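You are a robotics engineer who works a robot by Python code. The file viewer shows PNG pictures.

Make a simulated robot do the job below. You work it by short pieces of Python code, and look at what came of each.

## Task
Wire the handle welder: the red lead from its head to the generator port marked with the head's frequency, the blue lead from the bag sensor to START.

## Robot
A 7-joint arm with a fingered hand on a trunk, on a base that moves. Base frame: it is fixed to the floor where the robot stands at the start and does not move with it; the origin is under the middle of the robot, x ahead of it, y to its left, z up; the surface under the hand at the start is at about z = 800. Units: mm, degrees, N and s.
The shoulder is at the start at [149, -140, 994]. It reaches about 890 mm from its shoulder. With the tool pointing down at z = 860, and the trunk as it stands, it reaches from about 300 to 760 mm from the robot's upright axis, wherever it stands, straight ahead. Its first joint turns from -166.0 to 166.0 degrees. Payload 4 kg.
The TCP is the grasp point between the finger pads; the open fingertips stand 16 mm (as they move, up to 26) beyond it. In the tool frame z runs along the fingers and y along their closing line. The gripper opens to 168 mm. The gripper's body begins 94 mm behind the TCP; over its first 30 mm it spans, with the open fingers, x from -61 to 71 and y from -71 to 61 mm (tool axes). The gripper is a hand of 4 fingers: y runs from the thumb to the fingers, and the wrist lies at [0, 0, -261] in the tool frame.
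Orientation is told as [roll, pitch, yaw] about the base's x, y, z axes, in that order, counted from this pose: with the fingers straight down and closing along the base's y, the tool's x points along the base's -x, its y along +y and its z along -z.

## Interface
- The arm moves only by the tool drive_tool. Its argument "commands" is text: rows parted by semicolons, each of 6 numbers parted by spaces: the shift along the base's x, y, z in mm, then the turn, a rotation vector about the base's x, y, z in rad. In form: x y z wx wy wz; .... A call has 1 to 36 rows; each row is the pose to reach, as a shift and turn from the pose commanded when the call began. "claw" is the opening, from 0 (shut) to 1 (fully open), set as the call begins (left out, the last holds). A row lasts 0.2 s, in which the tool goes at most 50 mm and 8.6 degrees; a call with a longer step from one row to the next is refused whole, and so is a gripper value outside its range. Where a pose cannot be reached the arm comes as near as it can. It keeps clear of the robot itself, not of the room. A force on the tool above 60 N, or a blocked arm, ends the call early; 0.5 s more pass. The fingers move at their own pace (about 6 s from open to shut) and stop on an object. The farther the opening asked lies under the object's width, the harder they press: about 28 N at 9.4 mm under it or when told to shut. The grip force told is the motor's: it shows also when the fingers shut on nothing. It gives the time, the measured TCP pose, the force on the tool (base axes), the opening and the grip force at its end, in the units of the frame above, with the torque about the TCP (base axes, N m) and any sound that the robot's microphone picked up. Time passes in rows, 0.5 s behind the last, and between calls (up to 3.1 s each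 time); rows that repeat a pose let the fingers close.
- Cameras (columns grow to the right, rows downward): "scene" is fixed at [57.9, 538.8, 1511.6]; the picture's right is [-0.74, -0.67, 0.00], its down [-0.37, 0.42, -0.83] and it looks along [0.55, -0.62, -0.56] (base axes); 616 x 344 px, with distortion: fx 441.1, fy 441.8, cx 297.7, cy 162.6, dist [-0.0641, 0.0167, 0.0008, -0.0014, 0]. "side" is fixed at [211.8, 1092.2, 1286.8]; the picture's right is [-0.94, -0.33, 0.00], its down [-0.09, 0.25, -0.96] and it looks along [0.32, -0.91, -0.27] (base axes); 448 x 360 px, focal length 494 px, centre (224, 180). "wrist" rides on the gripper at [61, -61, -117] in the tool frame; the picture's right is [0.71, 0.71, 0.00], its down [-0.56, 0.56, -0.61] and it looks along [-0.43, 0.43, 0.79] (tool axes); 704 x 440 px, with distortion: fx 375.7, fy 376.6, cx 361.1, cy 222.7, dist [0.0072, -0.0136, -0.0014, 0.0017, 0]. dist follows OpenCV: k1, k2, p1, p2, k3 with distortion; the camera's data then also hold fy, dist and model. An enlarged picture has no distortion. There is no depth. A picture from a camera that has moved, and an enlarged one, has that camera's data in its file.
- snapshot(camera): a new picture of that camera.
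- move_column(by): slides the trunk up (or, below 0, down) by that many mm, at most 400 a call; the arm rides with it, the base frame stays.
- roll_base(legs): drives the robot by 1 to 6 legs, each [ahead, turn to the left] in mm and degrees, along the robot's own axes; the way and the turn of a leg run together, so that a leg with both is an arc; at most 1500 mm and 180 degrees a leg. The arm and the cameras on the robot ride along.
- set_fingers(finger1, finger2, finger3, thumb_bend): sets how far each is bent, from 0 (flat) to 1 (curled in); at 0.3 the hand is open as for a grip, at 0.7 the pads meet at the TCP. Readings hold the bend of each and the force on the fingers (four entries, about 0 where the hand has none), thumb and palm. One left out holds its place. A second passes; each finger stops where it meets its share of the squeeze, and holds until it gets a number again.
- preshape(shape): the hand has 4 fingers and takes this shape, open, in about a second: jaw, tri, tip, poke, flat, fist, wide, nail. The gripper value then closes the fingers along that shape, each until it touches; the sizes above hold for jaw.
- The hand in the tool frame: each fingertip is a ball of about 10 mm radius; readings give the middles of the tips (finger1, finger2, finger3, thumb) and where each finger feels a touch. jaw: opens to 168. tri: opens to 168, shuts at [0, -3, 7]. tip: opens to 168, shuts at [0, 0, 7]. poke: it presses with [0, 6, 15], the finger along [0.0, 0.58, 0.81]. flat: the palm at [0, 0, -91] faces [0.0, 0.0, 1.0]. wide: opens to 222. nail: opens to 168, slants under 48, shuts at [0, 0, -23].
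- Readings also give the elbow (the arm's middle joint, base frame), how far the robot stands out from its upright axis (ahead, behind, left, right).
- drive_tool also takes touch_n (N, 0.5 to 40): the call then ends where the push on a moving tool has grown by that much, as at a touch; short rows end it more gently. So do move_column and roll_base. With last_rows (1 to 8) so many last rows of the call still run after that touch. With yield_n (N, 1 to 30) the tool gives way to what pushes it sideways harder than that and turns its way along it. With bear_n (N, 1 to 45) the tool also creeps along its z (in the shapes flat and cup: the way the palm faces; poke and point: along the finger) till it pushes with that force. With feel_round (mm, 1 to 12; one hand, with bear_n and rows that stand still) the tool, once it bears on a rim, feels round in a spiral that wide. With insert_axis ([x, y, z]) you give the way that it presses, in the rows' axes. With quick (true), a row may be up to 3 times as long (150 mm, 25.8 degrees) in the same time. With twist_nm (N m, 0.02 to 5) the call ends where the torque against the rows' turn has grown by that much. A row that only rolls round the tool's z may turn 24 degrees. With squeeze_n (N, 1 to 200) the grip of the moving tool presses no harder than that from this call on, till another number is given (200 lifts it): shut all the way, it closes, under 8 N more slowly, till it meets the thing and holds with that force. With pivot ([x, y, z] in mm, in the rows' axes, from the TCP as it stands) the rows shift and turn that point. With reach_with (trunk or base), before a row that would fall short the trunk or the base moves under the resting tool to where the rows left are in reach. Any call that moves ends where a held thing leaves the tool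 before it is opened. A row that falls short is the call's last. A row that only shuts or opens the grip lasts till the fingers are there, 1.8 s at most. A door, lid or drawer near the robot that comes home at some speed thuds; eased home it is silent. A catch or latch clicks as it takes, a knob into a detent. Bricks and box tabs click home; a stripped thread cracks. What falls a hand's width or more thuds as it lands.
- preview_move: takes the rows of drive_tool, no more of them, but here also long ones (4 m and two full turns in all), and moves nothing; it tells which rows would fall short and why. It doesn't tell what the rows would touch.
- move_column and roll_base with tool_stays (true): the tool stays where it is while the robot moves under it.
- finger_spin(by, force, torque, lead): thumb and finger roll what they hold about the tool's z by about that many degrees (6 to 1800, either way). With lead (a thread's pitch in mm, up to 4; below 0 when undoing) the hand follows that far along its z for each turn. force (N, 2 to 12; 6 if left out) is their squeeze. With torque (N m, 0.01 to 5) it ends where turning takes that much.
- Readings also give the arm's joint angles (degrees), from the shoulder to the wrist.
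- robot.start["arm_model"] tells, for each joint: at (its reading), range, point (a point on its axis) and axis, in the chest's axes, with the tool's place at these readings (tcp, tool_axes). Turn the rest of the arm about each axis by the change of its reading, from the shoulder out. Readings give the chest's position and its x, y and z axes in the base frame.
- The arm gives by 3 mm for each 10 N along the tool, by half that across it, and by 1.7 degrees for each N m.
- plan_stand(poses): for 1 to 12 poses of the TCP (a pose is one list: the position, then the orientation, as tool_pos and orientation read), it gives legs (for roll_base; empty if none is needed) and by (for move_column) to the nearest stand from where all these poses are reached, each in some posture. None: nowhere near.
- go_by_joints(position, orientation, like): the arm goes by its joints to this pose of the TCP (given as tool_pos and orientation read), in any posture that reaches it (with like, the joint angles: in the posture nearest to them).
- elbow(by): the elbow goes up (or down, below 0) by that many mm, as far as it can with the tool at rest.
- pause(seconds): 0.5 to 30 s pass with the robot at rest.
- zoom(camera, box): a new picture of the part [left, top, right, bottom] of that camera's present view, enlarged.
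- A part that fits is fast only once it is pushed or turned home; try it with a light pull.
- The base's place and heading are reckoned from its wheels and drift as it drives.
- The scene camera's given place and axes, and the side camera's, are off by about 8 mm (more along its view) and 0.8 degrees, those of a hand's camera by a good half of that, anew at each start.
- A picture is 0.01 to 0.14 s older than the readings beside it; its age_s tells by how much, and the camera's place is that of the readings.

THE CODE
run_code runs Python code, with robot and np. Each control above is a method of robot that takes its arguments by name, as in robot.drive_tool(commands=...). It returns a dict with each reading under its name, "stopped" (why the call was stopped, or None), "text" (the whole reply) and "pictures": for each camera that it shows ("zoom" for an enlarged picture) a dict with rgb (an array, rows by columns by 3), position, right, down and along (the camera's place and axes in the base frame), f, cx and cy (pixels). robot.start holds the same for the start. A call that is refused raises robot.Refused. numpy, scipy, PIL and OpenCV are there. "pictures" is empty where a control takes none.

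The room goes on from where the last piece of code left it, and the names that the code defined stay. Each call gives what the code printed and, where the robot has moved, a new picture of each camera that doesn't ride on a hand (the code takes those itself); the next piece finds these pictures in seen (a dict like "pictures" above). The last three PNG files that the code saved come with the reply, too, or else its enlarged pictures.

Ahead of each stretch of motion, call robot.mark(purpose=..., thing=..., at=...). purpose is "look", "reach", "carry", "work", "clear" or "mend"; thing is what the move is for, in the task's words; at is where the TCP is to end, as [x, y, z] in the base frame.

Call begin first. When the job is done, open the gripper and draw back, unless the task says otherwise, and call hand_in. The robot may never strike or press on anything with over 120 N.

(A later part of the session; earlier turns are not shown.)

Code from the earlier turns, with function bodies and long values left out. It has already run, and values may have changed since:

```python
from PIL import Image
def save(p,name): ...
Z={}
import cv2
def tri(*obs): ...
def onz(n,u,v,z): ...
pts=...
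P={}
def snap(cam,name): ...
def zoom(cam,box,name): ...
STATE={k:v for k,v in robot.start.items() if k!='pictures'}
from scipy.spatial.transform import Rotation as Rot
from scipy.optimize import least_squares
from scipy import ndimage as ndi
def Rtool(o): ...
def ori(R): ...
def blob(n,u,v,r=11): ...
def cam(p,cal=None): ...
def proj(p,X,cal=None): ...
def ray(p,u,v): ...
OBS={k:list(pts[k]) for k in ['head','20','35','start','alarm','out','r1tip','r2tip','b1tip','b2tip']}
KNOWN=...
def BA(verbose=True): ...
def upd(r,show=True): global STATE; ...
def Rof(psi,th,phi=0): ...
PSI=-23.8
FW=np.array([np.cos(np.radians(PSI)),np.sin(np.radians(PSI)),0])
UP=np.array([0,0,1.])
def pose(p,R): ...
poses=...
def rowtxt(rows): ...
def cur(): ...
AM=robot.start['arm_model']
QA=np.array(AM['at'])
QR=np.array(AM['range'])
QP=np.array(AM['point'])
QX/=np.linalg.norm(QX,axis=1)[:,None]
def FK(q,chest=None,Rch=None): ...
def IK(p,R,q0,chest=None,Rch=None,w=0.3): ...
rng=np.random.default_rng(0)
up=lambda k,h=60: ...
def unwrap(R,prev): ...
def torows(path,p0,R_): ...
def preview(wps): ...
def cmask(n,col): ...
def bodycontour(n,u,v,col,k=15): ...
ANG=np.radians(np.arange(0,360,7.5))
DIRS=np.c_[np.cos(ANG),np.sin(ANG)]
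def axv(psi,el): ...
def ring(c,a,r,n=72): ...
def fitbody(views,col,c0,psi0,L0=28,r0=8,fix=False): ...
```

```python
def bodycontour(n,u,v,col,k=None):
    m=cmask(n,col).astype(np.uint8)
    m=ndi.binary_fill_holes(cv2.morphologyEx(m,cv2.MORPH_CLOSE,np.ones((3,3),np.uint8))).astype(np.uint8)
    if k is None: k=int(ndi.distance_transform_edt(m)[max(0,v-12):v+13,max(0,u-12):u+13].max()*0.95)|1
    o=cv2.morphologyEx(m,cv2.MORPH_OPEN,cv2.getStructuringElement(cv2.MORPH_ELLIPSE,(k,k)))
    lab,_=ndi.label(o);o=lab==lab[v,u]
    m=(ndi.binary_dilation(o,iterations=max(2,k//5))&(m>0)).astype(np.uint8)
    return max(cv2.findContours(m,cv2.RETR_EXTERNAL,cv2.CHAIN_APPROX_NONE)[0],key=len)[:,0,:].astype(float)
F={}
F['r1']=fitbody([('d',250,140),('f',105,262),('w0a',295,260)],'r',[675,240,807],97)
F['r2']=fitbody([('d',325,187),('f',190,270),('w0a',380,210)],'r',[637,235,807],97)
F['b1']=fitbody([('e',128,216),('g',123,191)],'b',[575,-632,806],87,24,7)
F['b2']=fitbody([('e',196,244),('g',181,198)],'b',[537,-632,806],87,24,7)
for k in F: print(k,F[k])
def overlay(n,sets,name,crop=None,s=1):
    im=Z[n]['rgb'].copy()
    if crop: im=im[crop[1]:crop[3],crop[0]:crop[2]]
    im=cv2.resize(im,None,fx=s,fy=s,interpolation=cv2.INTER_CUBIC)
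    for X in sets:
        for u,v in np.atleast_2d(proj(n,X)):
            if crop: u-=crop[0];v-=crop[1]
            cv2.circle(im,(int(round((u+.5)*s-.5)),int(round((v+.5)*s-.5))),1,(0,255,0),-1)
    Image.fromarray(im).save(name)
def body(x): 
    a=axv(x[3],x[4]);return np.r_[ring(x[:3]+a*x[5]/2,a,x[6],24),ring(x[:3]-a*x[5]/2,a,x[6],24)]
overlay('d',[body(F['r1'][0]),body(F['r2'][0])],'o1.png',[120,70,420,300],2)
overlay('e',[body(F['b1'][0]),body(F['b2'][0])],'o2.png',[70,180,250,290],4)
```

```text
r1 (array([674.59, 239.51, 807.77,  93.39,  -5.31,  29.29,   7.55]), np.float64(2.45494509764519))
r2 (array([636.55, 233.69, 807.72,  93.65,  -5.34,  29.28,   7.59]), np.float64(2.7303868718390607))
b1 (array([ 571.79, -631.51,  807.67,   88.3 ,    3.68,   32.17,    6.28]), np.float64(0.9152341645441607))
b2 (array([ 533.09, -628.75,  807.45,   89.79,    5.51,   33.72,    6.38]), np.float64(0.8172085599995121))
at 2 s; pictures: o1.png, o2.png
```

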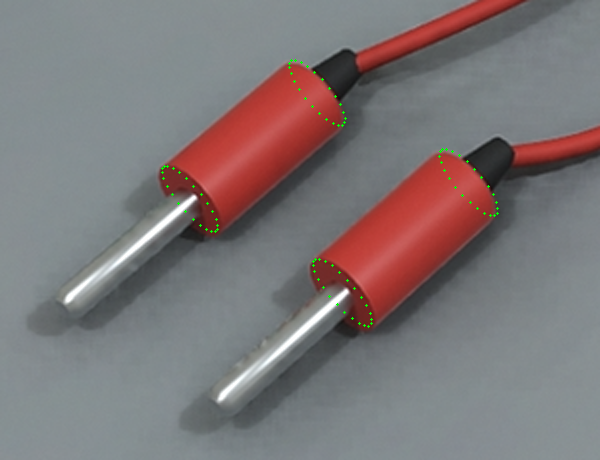

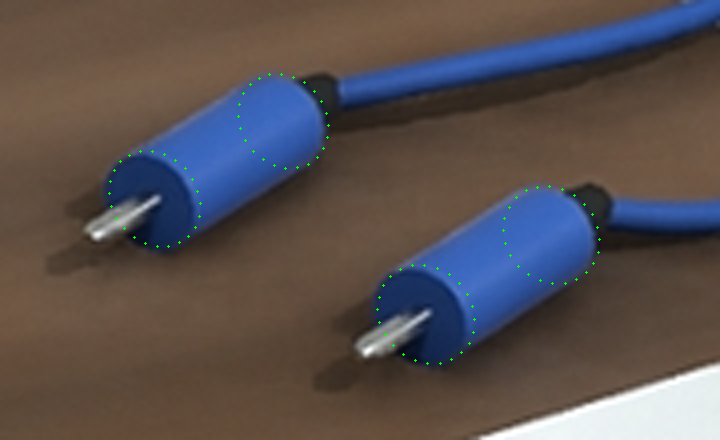

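```python
from scipy.interpolate import PchipInterpolator
def mkpath(wps,vmax=40,wmax=7.5,nmin=2):
    W=np.array(wps,float)
    def pr(w): return w[:3],Rof(*w[3:])
    def dist(a,b):
        (p,R),(q,S)=pr(a),pr(b)
        return max(np.linalg.norm(p-q)/vmax,np.degrees(Rot.from_matrix(R@S.T).magnitude())/wmax,1e-6)
    s=np.r_[0,np.cumsum([dist(a,b) for a,b in zip(W,W[1:])])]
    f=PchipInterpolator(s,W);ss=np.linspace(0,s[-1],300);D=f(ss)
    L=np.r_[0,np.cumsum([dist(a,b) for a,b in zip(D,D[1:])])]
    for n in range(nmin,200):
        w=np.minimum(1,np.minimum(np.arange(1,n+1),np.arange(n,0,-1))/2.5)
        if w.sum()>=L[-1]: break
    t=np.cumsum(w)/w.sum()*L[-1]
    return [pr(f(np.interp(x,L,ss))) for x in t]
CMD=[np.array([367.7,-335.4,1113.9]),Rtool([0.1,0,-0.1])]
CW=np.array([367.7,-335.4,1113.9,180,0,0.])
def go(wps,vmax=40,wmax=7.5,dry=False,nmin=2,show=True,**kw):
    global CMD,CW
    path=mkpath([CW]+list(wps),vmax,wmax,nmin)
    txt=rowtxt(torows(path,*CMD))
    pv=robot.preview_move(commands=txt)['text']
    if dry or not pv.startswith('every row'):
        print(len(path),pv);return
    r=upd(robot.drive_tool(commands=txt,**kw),show)
    CW=np.array(wps[-1],float);CMD=list(path[-1])
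    if r['stopped']:
        CMD=list(cur());CW[:3]=CMD[0];print('STOPPED',r['stopped'])
    return r
robot.mark(purpose='reach',thing='red lead plug',at=[675,232,815])
upd(robot.set_fingers(finger1=0.0,finger3=1.0,finger2=0.6,thumb_bend=0.6))
go([[672,215,900,97,45,0]])
def snap(cam,name):
    r=robot.snapshot(camera=cam);p=r['pictures'][cam];Z[name]=p;p['cam']=cam;p['state']=STATE;save(p,name+'.png');return p
Z['d0']=dict(robot.start['pictures']['side'],cam='side')
def zat(camn,X,name,mag=6):
    ref={'scene':Z['s0'],'side':Z['d0']}.get(camn) or dict(robot.snapshot(camera='wrist')['pictures']['wrist'],cam='wrist')
    H,W=ref['rgb'].shape[:2];u,v=proj(ref,X);w,h=W/mag/2,H/mag/2
    u=np.clip(u,w,W-w);v=np.clip(v,h,H-h)
    return zoom(camn,[u-w,v-h,u+w,v+h],name)
snap('wrist','w1');zat('scene',cur()[0]+[0,-20,20],'s1',2.5);zat('side',cur()[0]+[0,-20,20],'d1',3)
```

```text
t: 3.6
tool_pos: [367.7, -335.4, 1113.9]
orientation: [0.1, 0.0, -0.1]
wrist_force: [-0.9, 0.4, 0.3]
mean force: [-0.11, -0.26, -0.04]
ft_torque: [-0.01, -0.03, 0.04]
opening: 116.8
grasp_force: 0.1
shape: fingers
bend: [0.0, 0.52, 0.69, 0.6]
finger forces: [0.0, 0.0, 0.0, 0.1, 0.1, 0.1]
fingertips: [[126.2, 0.0, -14.8], [0.1, 45.1, 12.9], [-13.0, -0.4, 6.6], [0.0, -29.5, 7.5]]
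joint angles: [57.7, -12.6, -5.9, 95.9, -13.2, 90.0, -121.8]
elbow: [155.7, -145.9, 1335.7]
trunk travel left (down, up): [-558.0, 32.0]
robot x, y, heading: [4.4, 1.5, -0.0]
stands out: [433.0, 255.0, 267.0, 420.0]
chest position: [-0.2, 0.1, 1074.3]
chest axes: [[1.0, 0.0, 0.0], [0.0, 1.0, 0.0001], [0.0, -0.0001, 1.0]]
19 would fall short: row 14, 15, 16, 17, 18, 19 (row 14: joint 6 at its end (1 is at the shoulder); short by 31.0 mm and 4.0 degrees; another posture of the arm reaches the last pose; with reach_with the robot looks for a place from which the rows are in reach)
fingertips at the last pose, as now bent (base frame): [[663.0, 293.0, 999.0], [716.0, 230.0, 890.0], [673.0, 210.0, 888.0], [642.0, 216.0, 895.0]]
at 4 s; pictures: scene, side, w1.png, s1.png, d1.png
```

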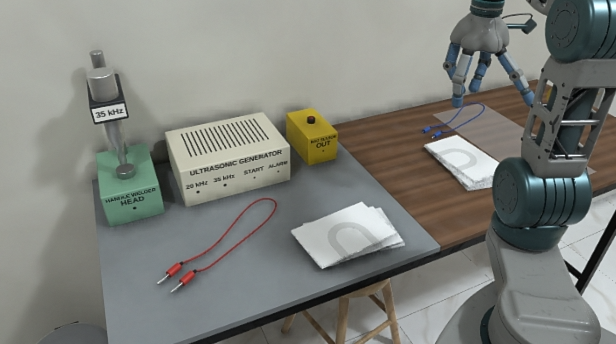

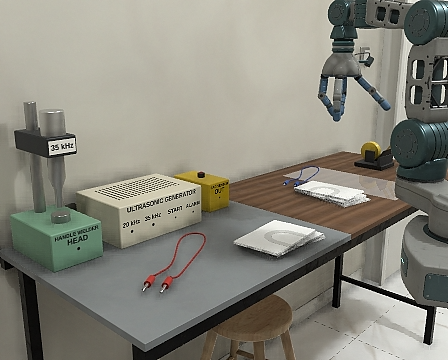

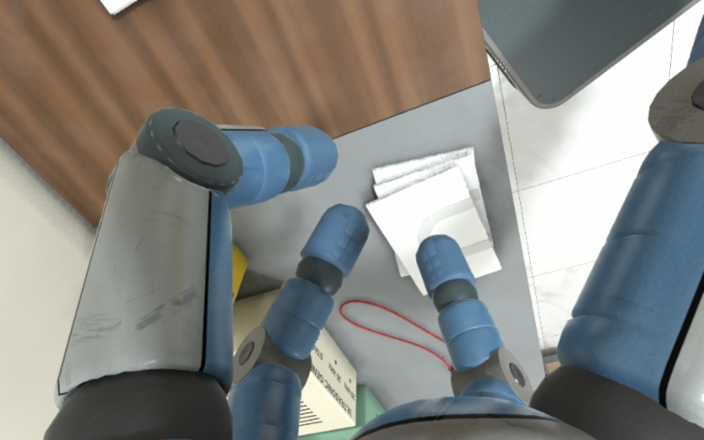

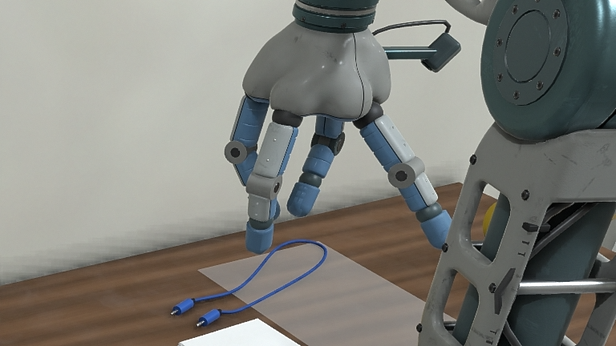

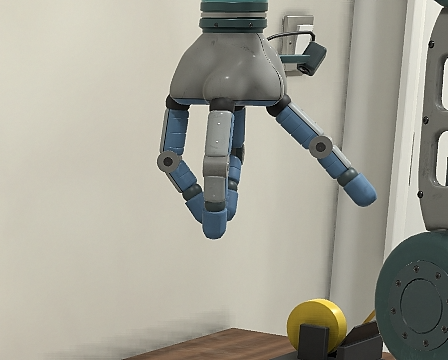

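```python
for mid in ([540,-20,990,115,15,0],[540,-20,990,125,15,0],[540,30,990,105,20,0],[560,60,980,115,25,0]):
    go([mid,[672,215,890,97,45,0]],dry=True)
    q=np.array(STATE['joint angles'])
    for p,R in mkpath([CW,mid,[672,215,890,97,45,0]])[1::2]:
        q,e=IK(p,R,q);print('   ',q.round(),round(e,1))
```

```text
19 every row is in reach
fingertips at the last pose, as now bent (base frame): [[663.0, 293.0, 989.0], [716.0, 230.0, 880.0], [673.0, 210.0, 878.0], [642.0, 216.0, 885.0]]
    [  73.  -46.   -2.   94.    2.   88. -110.] 0.1
    [ 63. -43.  -4. 101.  -1.  85. -85.] 0.0
    [ 53. -39.  -2. 103. -14.  82. -53.] 0.0
    [ 45. -34.   5. 102. -28.  78. -23.] 0.0
    [ 34. -26.  11. 101. -36.  73.  -3.] 0.0
    [ 23. -16.  18.  98. -42.  66.  10.] 0.0
    [ 16. -10.  29.  92. -50.  59.  23.] 0.0
    [ 14. -11.  42.  81. -57.  50.  35.] 0.0
    [ 12. -11.  57.  66. -65.  42.  44.] 0.1
19 every row is in reach
fingertips at the last pose, as now bent (base frame): [[663.0, 293.0, 989.0], [716.0, 230.0, 880.0], [673.0, 210.0, 878.0], [642.0, 216.0, 885.0]]
    [  73.  -47.   -2.   95.    2.   88. -110.] 0.1
    [ 62. -44.  -4. 101.  -1.  85. -86.] 0.0
    [ 51. -39.  -1. 103. -13.  82. -58.] 0.0
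    [ 41. -31.   5. 102. -26.  79. -32.] 0.0
    [ 28. -19.  12. 100. -36.  75. -13.] 0.0
    [ 15.  -6.  21.  96. -45.  69.   3.] 0.0
    [ 11.  -5.  33.  87. -55.  62.  21.] 0.0
    [ 11.  -8.  46.  75. -63.  53.  36.] 0.1
    [ 11. -10.  58.  64. -67.  43.  45.] 0.1
20 every row is in reach
fingertips at the last pose, as now bent (base frame): [[663.0, 293.0, 989.0], [716.0, 230.0, 880.0], [673.0, 210.0, 878.0], [642.0, 216.0, 885.0]]
    [  74.  -47.   -3.   94.    5.   89. -113.] 0.3
    [ 66. -45.  -5. 100.  -3.  88. -85.] 0.0
    [ 58. -40.  -4. 102. -22.  86. -48.] 0.0
    [ 49. -35.  -0. 103. -38.  82. -15.] 0.0
    [ 41. -31.   5. 103. -44.  75.   6.] 0.0
    [ 34. -28.  12. 102. -46.  67.  19.] 0.0
    [ 25. -22.  20.  98. -48.  59.  26.] 0.0
    [ 19. -17.  32.  91. -53.  51.  32.] 0.0
    [ 15. -14.  48.  76. -60.  43.  40.] 0.0
    [ 11. -10.  61.  61. -68.  41.  47.] 0.1
19 every row is in reach
fingertips at the last pose, as now bent (base frame): [[663.0, 293.0, 989.0], [716.0, 230.0, 880.0], [673.0, 210.0, 878.0], [642.0, 216.0, 885.0]]
    [  70.  -48.   -3.   95.   18.   89. -122.] 0.5
    [ 63. -45.  -4.  99.  -9.  89. -78.] 0.0
    [ 44. -25.  -3. 103. -35.  87. -43.] 0.0
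    [ 18.   6.   1. 105. -44.  84. -28.] 0.0
    [ 15.   3.  11. 100. -56.  78.  -1.] 0.1
    [ 15.  -4.  21.  94. -60.  70.  16.] 0.1
    [ 14.  -8.  32.  88. -61.  60.  28.] 0.1
    [ 13. -10.  44.  78. -63.  51.  37.] 0.1
    [ 11. -10.  58.  64. -67.  42.  45.] 0.1
at 4 s; pictures: scene, side
```

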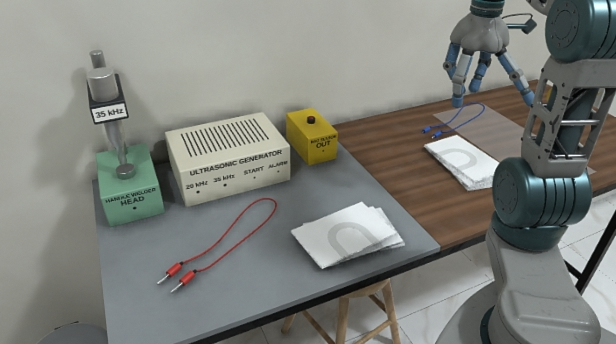

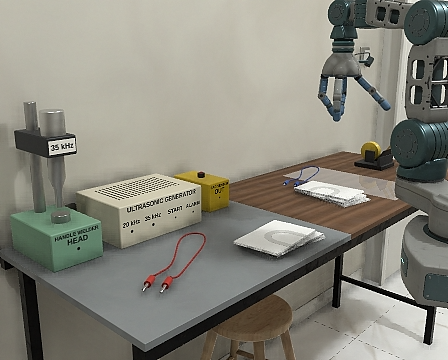

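```python
go([[540,-20,990,120,15,0],[677,205,885,97,45,0]])
snap('wrist','w1');zat('scene',cur()[0]+[0,-20,20],'s1',2.5);zat('side',cur()[0]+[0,-20,20],'d1',3)
```

```text
t: 8.1
tool_pos: [676.6, 204.0, 884.4]
orientation: [0.3, 44.9, -82.4]
wrist_force: [0.8, 0.5, 0.5]
ft_torque: [-0.01, -0.02, 0.0]
opening: 116.9
grasp_force: 0.0
shape: fingers
bend: [0.0, 0.6, 1.0, 0.6]
finger forces: [0.0, 0.0, 0.0, 0.1, 0.0, 0.1]
fingertips: [[126.2, 0.0, -14.8], [0.5, 29.7, 7.6], [24.3, -0.1, -52.5], [-0.2, -30.6, 6.9]]
joint angles: [-1.3, 7.8, 62.3, 59.7, -71.1, 43.4, 44.5]
elbow: [471.9, -23.8, 1164.4]
joints allow a turn about the tool's z of: [120.0, -220.0]
trunk travel left (down, up): [-558.0, 32.0]
robot x, y, heading: [4.4, 1.5, -0.0]
stands out: [758.0, 255.0, 294.0, 267.0]
chest position: [-0.1, 0.3, 1074.3]
chest axes: [[1.0, 0.0, -0.0001], [0.0, 1.0, -0.0001], [0.0001, 0.0001, 1.0]]
at 8 s; pictures: scene, side, w1.png, s1.png, d1.png
```

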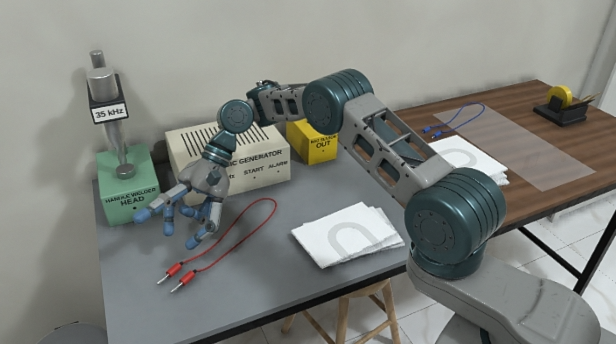

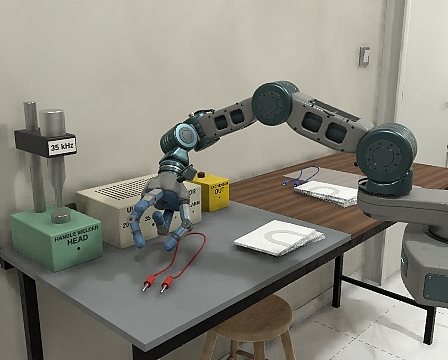

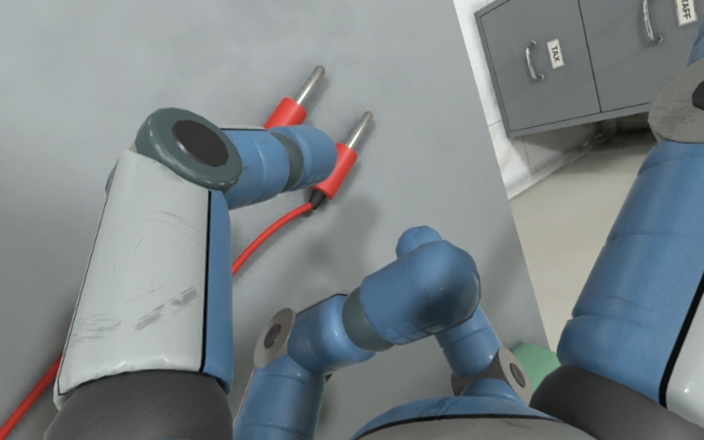

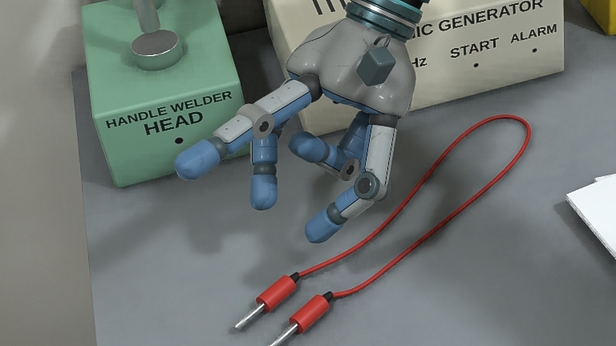

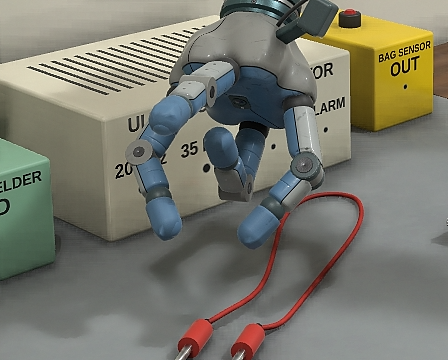

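```python
zoom('wrist',[230,50,430,175],'w1a');zat('scene',cur()[0]+[0,15,0],'s1a',5);zat('side',cur()[0]+[0,5,5],'d1a',6)
def tips(st=None):
    st=st or STATE
    return np.array(st['tool_pos'])+np.array(st['fingertips'])@Rtool(st['orientation']).T
for n in ['s1a','d1a','w1']: print(n,proj(n,tips()).round(1).tolist())
print(proj('w1a',np.array([P['r1tip'],P['r2tip']])))
```

```text
s1a [[137.0, 76.8], [284.8, 142.6], [360.7, 26.8], [389.3, 201.0]]
d1a [[142.0, -6.3], [149.2, 203.1], [247.7, 28.9], [311.6, 216.5]]
w1 [[815.1, -79.8], [424.5, 248.8], [454.4, 298.6], [314.6, 161.6]]
[[511.14 220.5 ]
 [341.46  59.46]]
at 8 s; pictures: w1a.png, s1a.png, d1a.png
```

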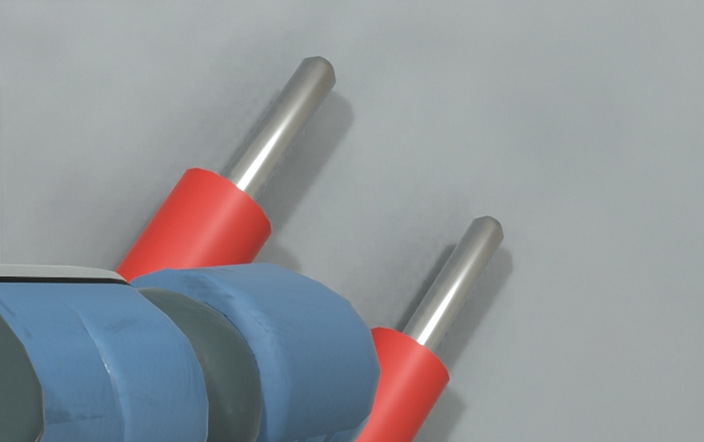

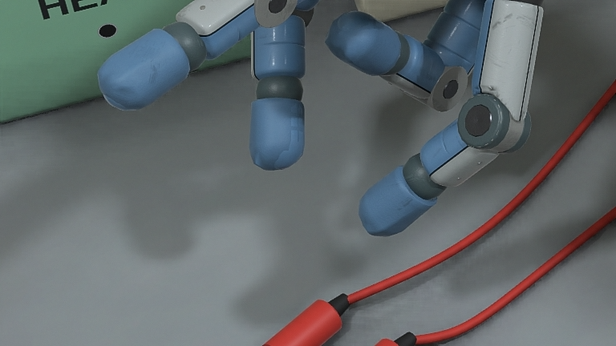

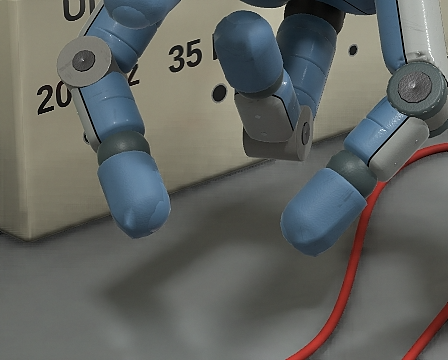

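```python
t=tips()
KNOWN+= [('s1a',126,82,t[0],2),('s1a',276,144,t[1],2),('s1a',353,38,t[2],6),('s1a',386,210,t[3],2),('d1a',139,207,t[1],2.5),('d1a',243,41,t[2],6),('d1a',311,226,t[3],2.5),('w1',419,248,t[1],2),('w1',308,157,t[3],2.5)]
OBS['r1tip'].append(('w1a',492,222));OBS['r2tip'].append(('w1a',322,62))
BA()
for n,u,v,Y,s in KNOWN: print(n,(proj(n,Y)-[u,v]).round(1))
F['r1']=fitbody([('d',250,140),('f',105,262),('w0a',295,260)],'r',[675,240,807],97)
F['r2']=fitbody([('d',325,187),('f',190,270),('w0a',380,210)],'r',[637,235,807],97)
print(F['r1'],F['r2'])
print(tri(*pts['r1face']),tri(*pts['r2face']))
```

```text
cost 22.417152395267678 {'scene': [0.84, -0.37, 21.77, -0.48, -0.23, -0.13], 'side': [-2.74, -1.26, 12.78, 0.38, 0.19, -0.13], 'wrist': [-0.62, -0.64, 3.95, 0.27, -0.68, 0.14]}
head [871.48 201.57 840.83] [[0.0, 0.0], [-0.0, -0.0]]
20 [811.31  64.77 840.62] [[0.1, -0.0], [-0.1, 0.1], [0.0, 0.0]]
35 [783.89   2.84 840.62] [[0.1, -0.0], [-0.0, 0.1], [0.0, 0.1]]
start [752.79 -67.29 840.61] [[0.0, -0.0], [0.0, 0.1], [-0.0, 0.1]]
alarm [ 726.51 -126.47  840.62] [[-0.0, -0.0], [0.0, 0.1], [-0.0, 0.0]]
out [ 702.3  -278.94  840.95] [[-0.2, 0.0], [0.0, -0.2], [0.0, -0.1]]
r1tip [668.51 279.35 808.05] [[-0.4, 0.7], [1.3, -0.5], [-0.4, -0.5], [0.5, 0.2]]
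r2tip [630.73 273.81 808.04] [[-0.4, -0.3], [-0.5, -0.1], [-0.4, -0.1]]
b1tip [ 574.91 -606.66  806.54] [[-0.1, 0.2], [0.1, -0.6]]
b2tip [ 536.2  -604.11  806.53] [[-0.0, 0.0], [0.0, -0.0]]
l [-0.1 -0.4]
l [-1.3 -0.9]
l [ 2.9 -0. ]
l [-0.3  0.2]
m [0.7 0.6]
m [-0.8  0.8]
m [-0.8  0.8]
k [ 0.7 -0.4]
w0 [-3.3 -0.7]
w0 [-4.  -1.9]
s1a [1.9 0.5]
s1a [1.5 3.8]
s1a [ 0.7 -6.6]
s1a [-3.3 -3.4]
d1a [3.5 2.9]
d1a [-1.3 -6.8]
d1a [-4.7 -2.7]
w1 [ 1.6 -0.9]
w1 [1.3 2.5]
(array([673.59, 236.46, 809.75,  93.22,  -5.49,  29.16,   7.5 ]), np.float64(2.500147399587515)) (array([635.76, 230.75, 809.71,  93.57,  -5.51,  29.14,   7.55]), np.float64(2.7590168545391207))
(array([672.17, 251.32, 808.67]), array([0.4, 0.4])) (array([634.22, 245.82, 809.03]), array([0.59, 0.59]))
at 8 s; pictures: none, as the robot has not moved
```

```python
def totool(X,st=None):
    st=st or STATE
    return (np.array(X)-np.array(st['tool_pos']))@Rtool(st['orientation'])
for nm,o in {'th tip':[('s1a',386,210),('d1a',311,226),('w1',308,157)],'th dip':[('s1a',424,175),('d1a',350,174),('w1',275,163)],'f2 tip':[('s1a',276,144),('d1a',139,207),('w1',419,248)],'f2 dip':[('s1a',280,90),('d1a',124,152)],'f3 knuckle face':[('s1a',451,89),('d1a',305,133),('w1',273,336)],'th knuckle face':[('s1a',479,120),('d1a',413,87),('w1',200,143)]}.items():
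    X,e=tri(*o);print(nm,X,totool(X),e)
```

```text
th tip [644.2  204.85 878.6 ] [ -0.47 -32.04   7.56] [0.4  0.36 0.75]
th dip [635.21 190.54 893.62] [  0.93 -42.74 -12.3 ] [0.49 0.24 0.59]
f2 tip [706.25 213.05 879.93] [ 0.42 30.56  6.89] [0.71 0.69 1.38]
f2 dip [719.01 200.26 894.48] [  0.52  41.61 -13.5 ] [0.28 0.28]
f3 knuckle face [671.37 150.43 890.13] [-33.08 -12.05 -41.12] [0.99 0.23 0.8 ]
th knuckle face [617.5  173.79 922.45] [ 11.18 -62.36 -42.9 ] [1.04 0.29 0.92]
at 8 s; pictures: none, as the robot has not moved
```

```python
def brief():
    s=STATE
    print('t',s['t'],'pos',s['tool_pos'],'ori',s['orientation'],'F',s['wrist_force'],s.get('mean force'),'T',s['ft_torque'],'\n  bend',s['bend'],'ff',s['finger forces'],'tips',s['fingertips'],'q',s['joint angles'],'stop',s['stopped'])
    for l in s['text'].split('\n'):
        if not any(l.startswith(k) for k in ['t:','tool_pos','orientation','wrist_force','mean force','ft_torque','shape','bend','finger forces','fingertips','joint angles','elbow','joints allow','trunk travel','robot x','stands out','chest']): print('  >',l)
def wp(pinch,psi,th=45,phi=0,off=(0,0,6)):
    return np.r_[np.array(pinch)-Rof(psi,th,phi)@np.array(off),psi,th,phi]
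upd(robot.set_fingers(finger2=0.63,thumb_bend=0.645),False)
go([wp([674.9,232.5,831],97.5)],vmax=25,show=False);brief();print(tips())
snap('wrist','w2');zat('scene',[665,240,820],'s2',5);zat('side',[665,240,825],'d2',6)
```

```text
t 10.3 pos [675.7, 229.3, 833.9] ori [0.1, 45.0, -82.5] F [-0.1, -0.2, 0.2] None T [0.02, 0.0, 0.0] 
  bend [0.0, 0.63, 1.0, 0.64] ff [0.1, 0.1, 0.0, 0.1, 0.0, 0.1] tips [[126.2, 0.0, -14.8], [-0.5, 24.9, 7.3], [24.3, -0.1, -52.5], [-0.2, -21.6, 7.2]] q [-3.4, 7.3, 67.4, 60.8, -64.7, 39.9, 37.7] stop None
  > opening: 114.6
  > grasp_force: 0.2
[[665.39 307.39 933.6 ]
 [699.78 237.29 828.42]
 [678.11 209.51 888.21]
 [653.65 231.42 828.64]]
at 10 s; pictures: scene, side, w2.png, s2.png, d2.png
```

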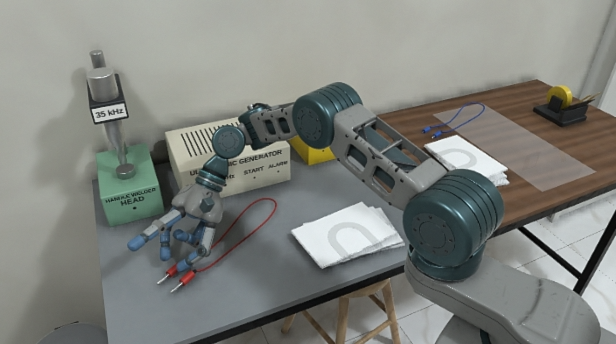

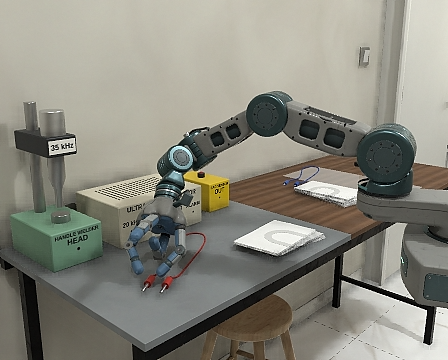

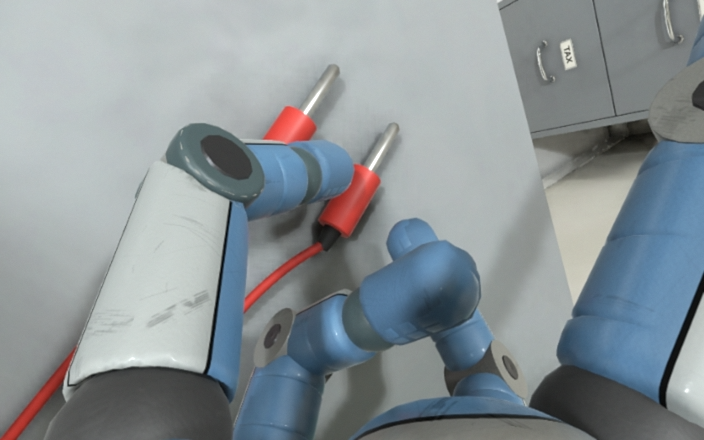

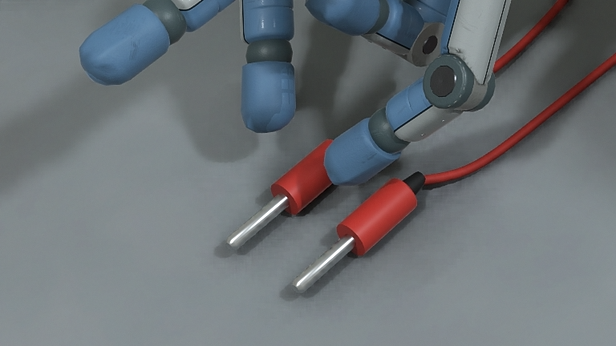

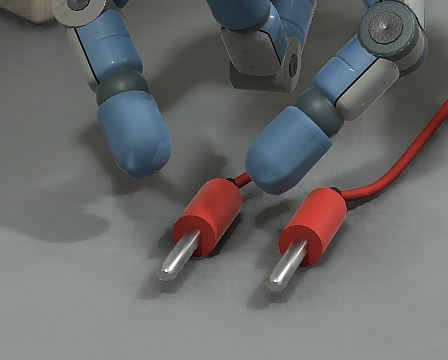

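```python
zoom('wrist',[260,50,500,260],'w2a')
def plugpts(tip,a,col='r'):
    pl,pr,L,r=(29,3.1,30,8) if col=='r' else (14,1.75,30,6.5)
    return np.r_[[tip],ring(tip-a*2,a,pr,12),ring(tip-a*pl,a,r,24),ring(tip-a*(pl+L),a,r,24)]
overlay('w2a',[plugpts(P['r1tip'],axv(97.5,0)),plugpts(P['r2tip'],axv(97.5,0)),tips()],'o1.png',None,1.5)
overlay('d2',[plugpts(P['r1tip'],axv(97.5,0)),plugpts(P['r2tip'],axv(97.5,0)),tips()],'o2.png',[80,80,380,310],3)
overlay('s2',[plugpts(P['r1tip'],axv(97.5,0)),plugpts(P['r2tip'],axv(97.5,0)),tips()],'o3.png',[190,60,460,310],3)
```

```text
at 10 s; pictures: o1.png, o2.png, o3.png
```

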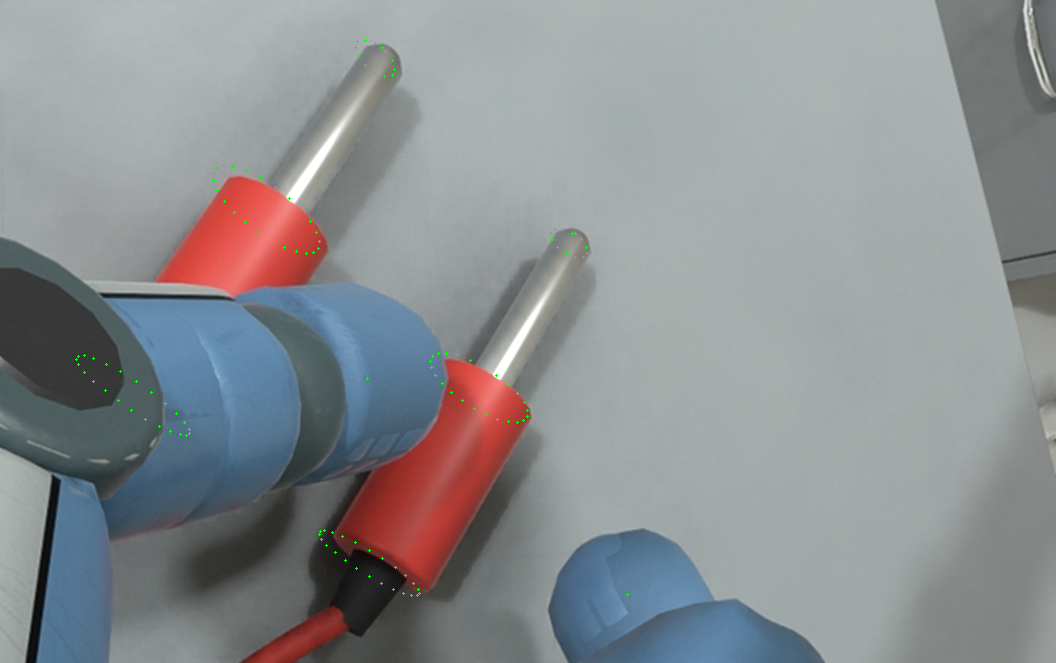

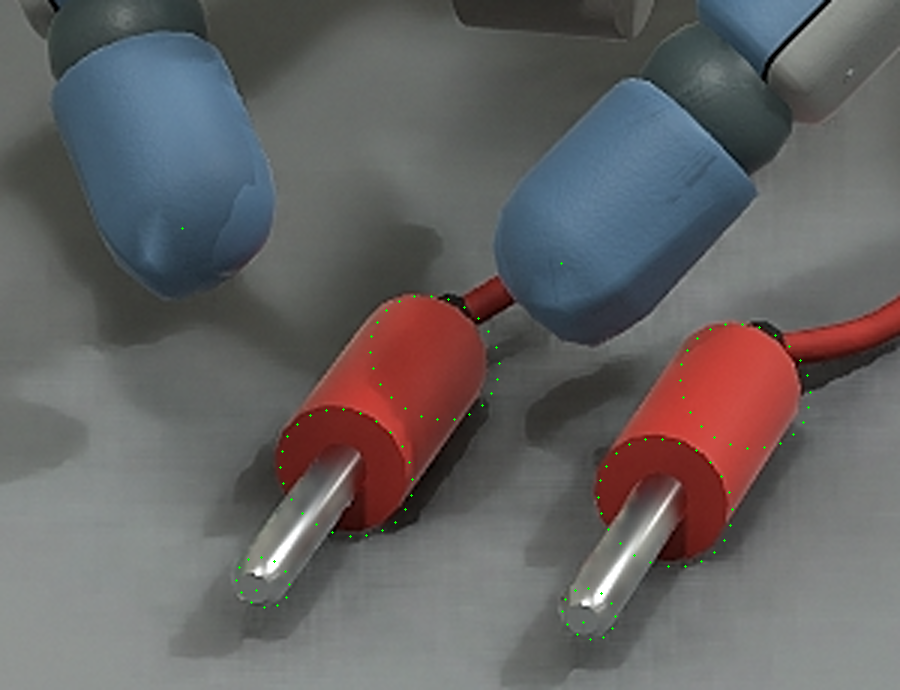

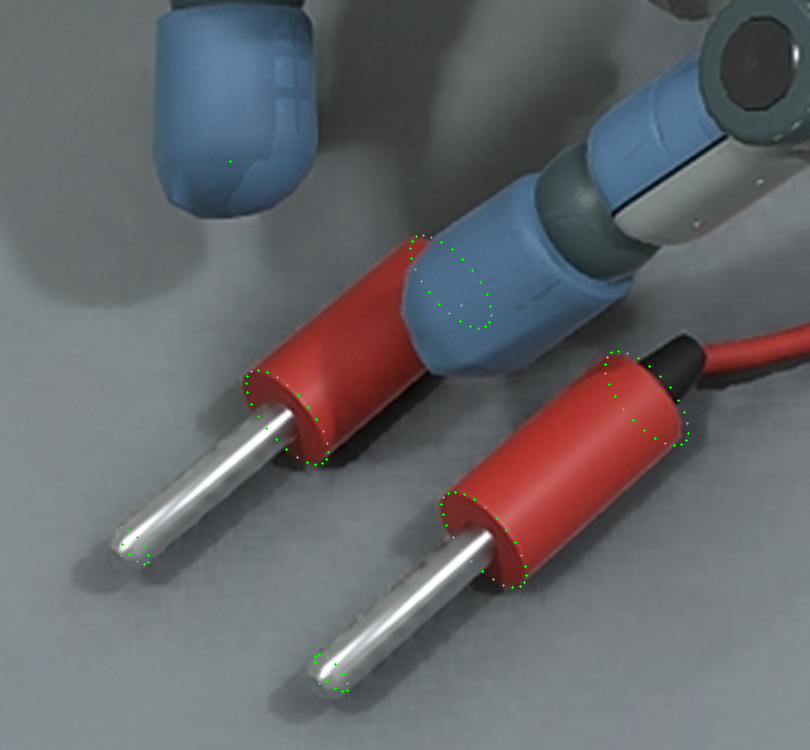

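```python
go([CW+[0.6,-0.8,-18,-0.7,0,0]],vmax=6,show=False,touch_n=5);brief();print(tips())
snap('wrist','w3');zat('scene',[665,240,820],'s3',5);zat('side',[665,240,825],'d3',6)
```

```text
t 11.8 pos [676.3, 228.2, 816.5] ori [-0.1, 45.0, -83.0] F [0.8, 0.1, 0.5] None T [0.02, 0.05, -0.02] 
  bend [0.0, 0.63, 1.0, 0.64] ff [0.0, 0.1, 0.0, 0.1, 1.1, 0.1] tips [[126.2, 0.0, -14.8], [-0.5, 24.9, 7.3], [24.3, -0.1, -52.5], [-0.2, -21.6, 7.2]] q [-3.4, 7.4, 69.5, 60.5, -63.0, 38.8, 35.8] stop None
  > opening: 114.5
  > grasp_force: 0.2
  > touch: [-, -, -, [-5.3, -36.3, 1.3]]
[[666.73 306.39 916.2 ]
 [700.41 236.04 810.95]
 [678.72 208.41 870.81]
 [654.25 230.45 811.29]]
at 12 s; pictures: scene, side, w3.png, s3.png, d3.png
```

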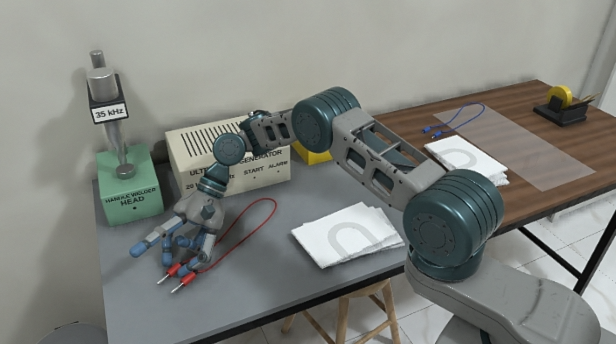

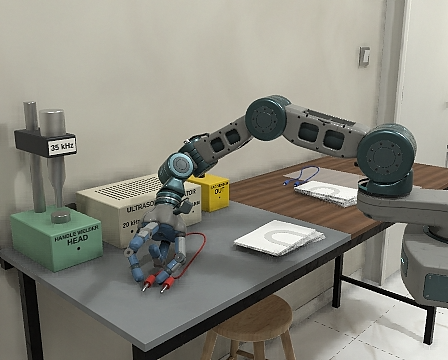

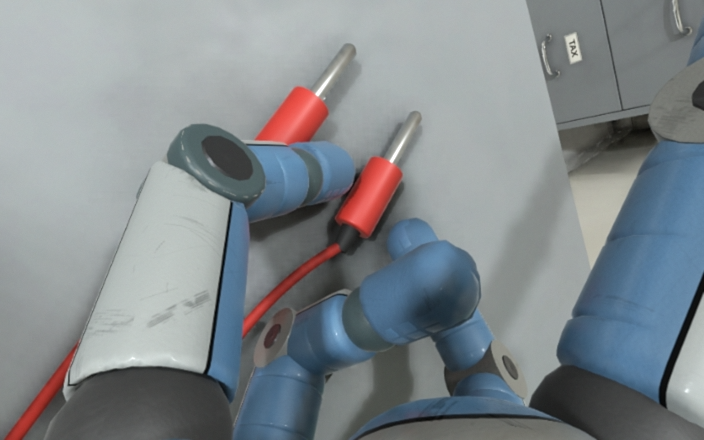

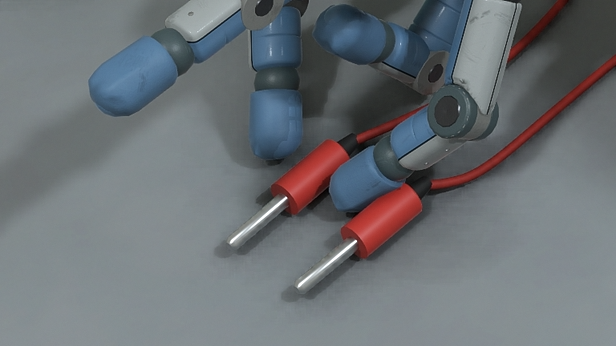

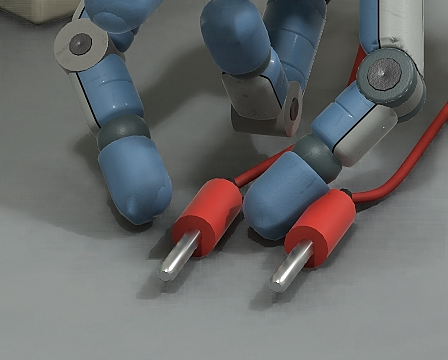

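```python
go([CW+[-0.5,0,-1.2,0,0,0]],vmax=3,show=False,touch_n=4);brief();print(tips())
upd(robot.set_fingers(finger2=0.74,thumb_bend=0.74),False);brief();print(tips())
snap('wrist','w3');zat('scene',[665,240,820],'s3',5);zat('side',[665,240,825],'d3',6)
```

```text
t 12.8 pos [675.6, 226.9, 817.3] ori [-0.1, 45.2, -83.1] F [-1.2, -0.3, 2.4] None T [-0.01, 0.05, -0.01] 
  bend [0.0, 0.63, 1.0, 0.65] ff [0.1, 0.0, 0.1, 0.0, 3.2, 0.0] tips [[126.2, 0.0, -14.8], [-0.5, 24.9, 7.3], [24.3, -0.1, -52.5], [0.8, -21.2, 7.5]] q [-3.4, 7.4, 69.5, 60.8, -63.1, 38.8, 35.6] stop None
  > opening: 114.5
  > grasp_force: 1.4
  > touch: [-, -, -, [-5.6, -23.2, 17.0]]
[[666.2  304.76 917.28]
 [699.72 234.71 811.77]
 [678.01 206.91 871.54]
 [653.84 230.17 812.61]]
t 14.3 pos [675.8, 226.4, 817.8] ori [0.7, 45.2, -82.5] F [0.6, -0.5, 6.1] [-0.93, -0.58, 4.71] T [0.06, -0.18, 0.02] 
  bend [0.0, 0.61, 1.0, 0.78] ff [0.0, 9.8, 0.0, 0.0, 4.3, 0.1] tips [[126.2, 0.0, -14.8], [0.0, 27.4, 9.5], [24.3, -0.1, -52.5], [-0.1, 2.6, -1.8]] q [-3.4, 7.5, 69.1, 61.3, -62.8, 38.4, 35.0] stop None
  > opening: 111.9
  > grasp_force: 6.9
  > touch: [-, [-3.8, 24.4, 16.0], -, [-3.7, 7.2, 7.0]]
[[665.38 304.13 917.78]
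 [702.23 236.44 811.34]
 [677.69 206.35 872.03]
 [678.53 225.38 819.02]]
at 15 s; pictures: scene, side, w3.png, s3.png, d3.png
```

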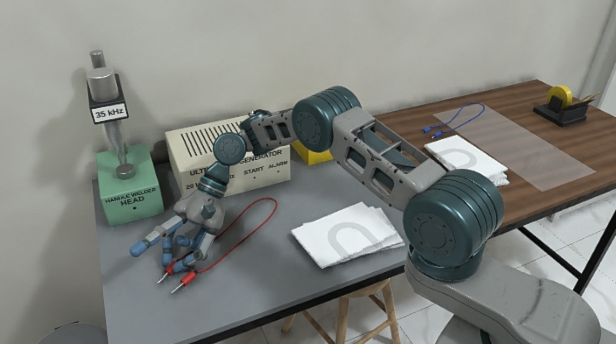

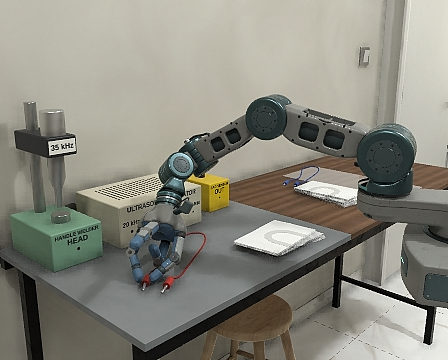

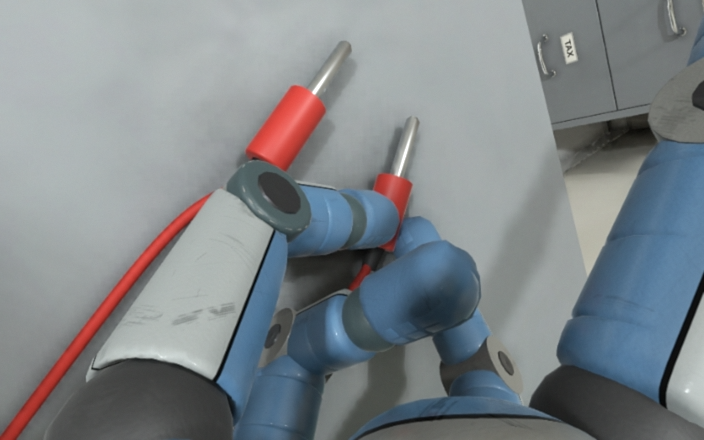

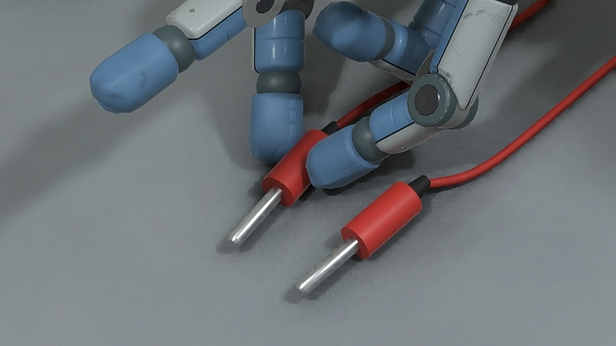

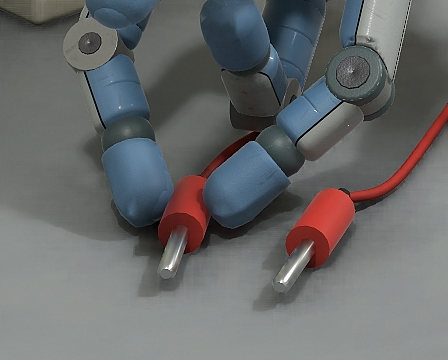

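```python
robot.mark(purpose='mend',thing='red lead plug',at=[682,229,818])
upd(robot.set_fingers(finger2=0.59,thumb_bend=0.66),False);brief();print(tips())
snap('wrist','w4');zoom('wrist',[260,50,500,280],'w4a');zat('scene',[665,240,820],'s4',6);zat('side',[665,240,825],'d4',6)
```

```text
t 16.0 pos [677.5, 226.6, 818.5] ori [0.9, 45.1, -82.6] F [2.9, 0.1, 6.5] [-0.09, -0.13, 4.5] T [0.12, -0.29, -0.06] 
  bend [0.0, 0.59, 1.0, 0.66] ff [0.0, 6.6, 0.0, 0.0, 0.0, 0.0] tips [[126.2, 0.0, -14.8], [0.2, 32.8, 11.1], [24.3, -0.1, -52.5], [-0.4, -17.5, 6.0]] q [-3.4, 7.5, 69.0, 61.3, -62.6, 38.2, 34.9] stop None
  > opening: 114.0
  > grasp_force: 3.0
  > touch: [-, [-6.5, 33.6, 20.5], -, -]
[[667.15 304.51 918.34]
 [709.21 238.42 811.17]
 [679.16 206.62 872.77]
 [659.71 228.49 813.79]]
at 16 s; pictures: scene, side, w4a.png, s4.png, d4.png
```

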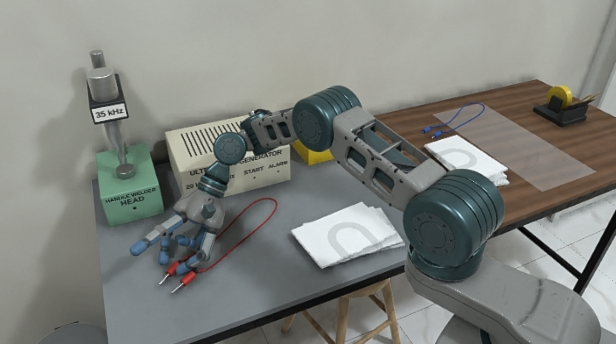

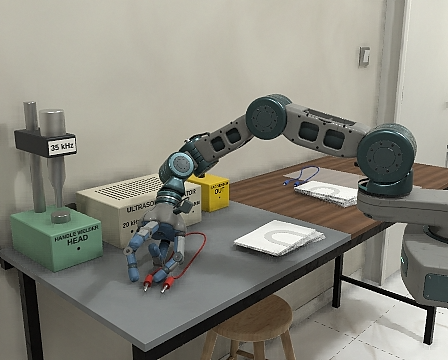

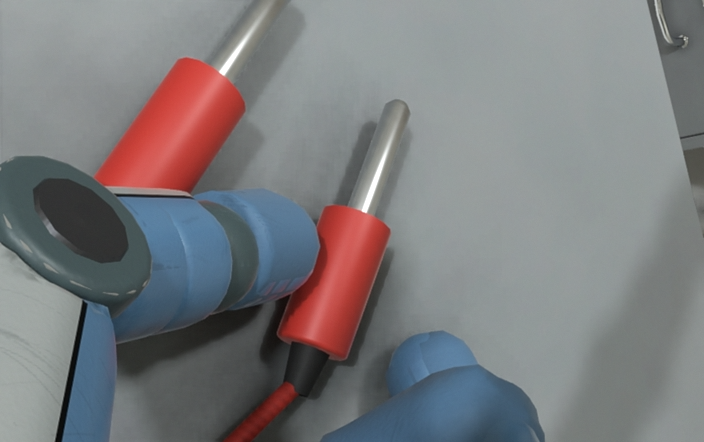

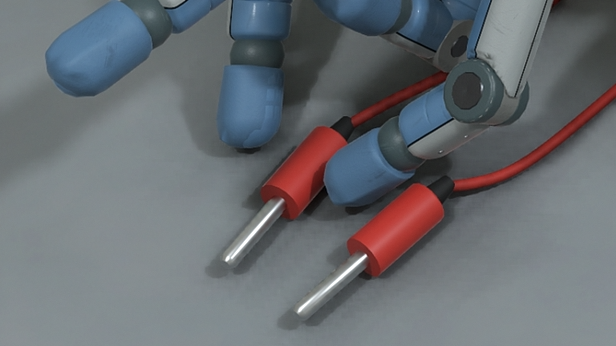

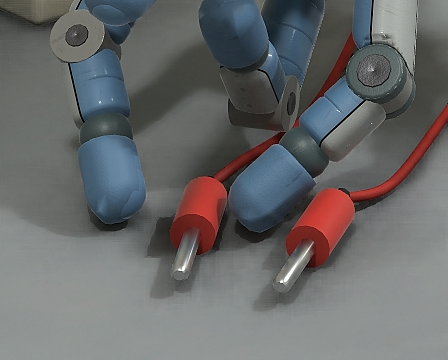

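```python
def lying(views,z):
    for n,a,b in views:
        A=onz(n,*a,z);B=onz(n,*b,z);d=A-B
        print(n,'tip',A,'rear',B,'len',np.linalg.norm(d).round(1),'psi',np.degrees(np.arctan2(d[1],d[0])).round(1))
print(tri(('w4a',398,104),('s4',227,262),('d4',178,273)),tri(('w4a',300,388),('s4',349,121)))
lying([('w4a',(398,104),(300,388)),('s4',(227,262),(349,121))],808.5)
for nm,o in {'th tip':[('s4',356,176),('d4',258,204)],'f2 tip':[('s4',249,118),('d4',114,195)]}.items():
    X,e=tri(*o);print(nm,X,totool(X),e)
print(CW)
```

```text
(array([664.53, 277.1 , 808.58]), array([0.17, 0.55, 0.39])) (array([684.84, 213.73, 811.43]), array([0.98, 0.98]))
w4a tip [664.73 277.26 808.5 ] rear [687.31 215.02 808.5 ] len 66.2 psi 109.9
s4 tip [663.87 277.16 808.5 ] rear [686.27 212.22 808.5 ] len 68.7 psi 109.0
th tip [659.87 227.27 811.93] [ -2.58 -17.5    6.44] [0.25 0.25]
f2 tip [711.66 236.27 810.88] [-1.73 34.97  9.6 ] [0. 0.]
[675.55 227.49 816.04  96.8   45.     0.  ]
at 16 s; pictures: none, as the robot has not moved
```

```python
w=wp([678.4,232.6,816.5],108.3)
go([CW+[0,0,5,2,0,0],w],vmax=4,wmax=4,show=False);brief()
upd(robot.set_fingers(finger2=0.65,thumb_bend=0.655),False);brief();print(tips())
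zoom('wrist',[260,50,500,280],'w4a');zat('scene',[665,240,820],'s4',6);zat('side',[665,240,825],'d4',6)
```

```text
6 would fall short: row 5, 6 (row 5: the arm can't take that pose from this posture; short by 4.0 mm and 5.0 degrees; no clear posture reaches the last pose from here; it does with the base 100.0 mm ahead and 0.0 to the left; it does with the tool turned by [12.0, -4.0, -8.0] degrees about the base axes; with reach_with the robot looks for a place from which the rows are in reach)
fingertips at the last pose, as now bent (base frame): [[655.0, 303.0, 920.0], [708.0, 246.0, 812.0], [686.0, 210.0, 874.0], [662.0, 227.0, 816.0]]
t 16.0 pos [677.5, 226.6, 818.5] ori [0.9, 45.1, -82.6] F [2.9, 0.1, 6.5] [-0.09, -0.13, 4.5] T [0.12, -0.29, -0.06] 
  bend [0.0, 0.59, 1.0, 0.66] ff [0.0, 6.6, 0.0, 0.0, 0.0, 0.0] tips [[126.2, 0.0, -14.8], [0.2, 32.8, 11.1], [24.3, -0.1, -52.5], [-0.4, -17.5, 6.0]] q [-3.4, 7.5, 69.0, 61.3, -62.6, 38.2, 34.9] stop None
  > opening: 114.0
  > grasp_force: 3.0
  > touch: [-, [-6.5, 33.6, 20.5], -, -]
t 17.3 pos [674.9, 226.5, 816.9] ori [0.0, 45.2, -83.1] F [0.1, 0.8, 2.6] [0.93, -0.15, 3.32] T [0.01, 0.1, -0.02] 
  bend [0.0, 0.65, 1.0, 0.64] ff [0.0, 0.0, 0.1, 0.0, 2.4, 0.0] tips [[126.2, 0.0, -14.8], [0.2, 20.2, 6.6], [24.3, -0.1, -52.5], [0.5, -21.7, 6.1]] q [-3.4, 7.4, 69.5, 60.8, -63.0, 38.7, 35.6] stop None
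  > opening: 114.7
  > grasp_force: 1.3
  > touch: [-, -, -, [-5.4, -27.0, 12.5]]
[[665.48 304.36 916.88]
 [694.37 233.72 812.39]
 [677.22 206.5  871.14]
 [652.79 228.54 812.96]]
at 17 s; pictures: scene, side, w4a.png, s4.png, d4.png
```

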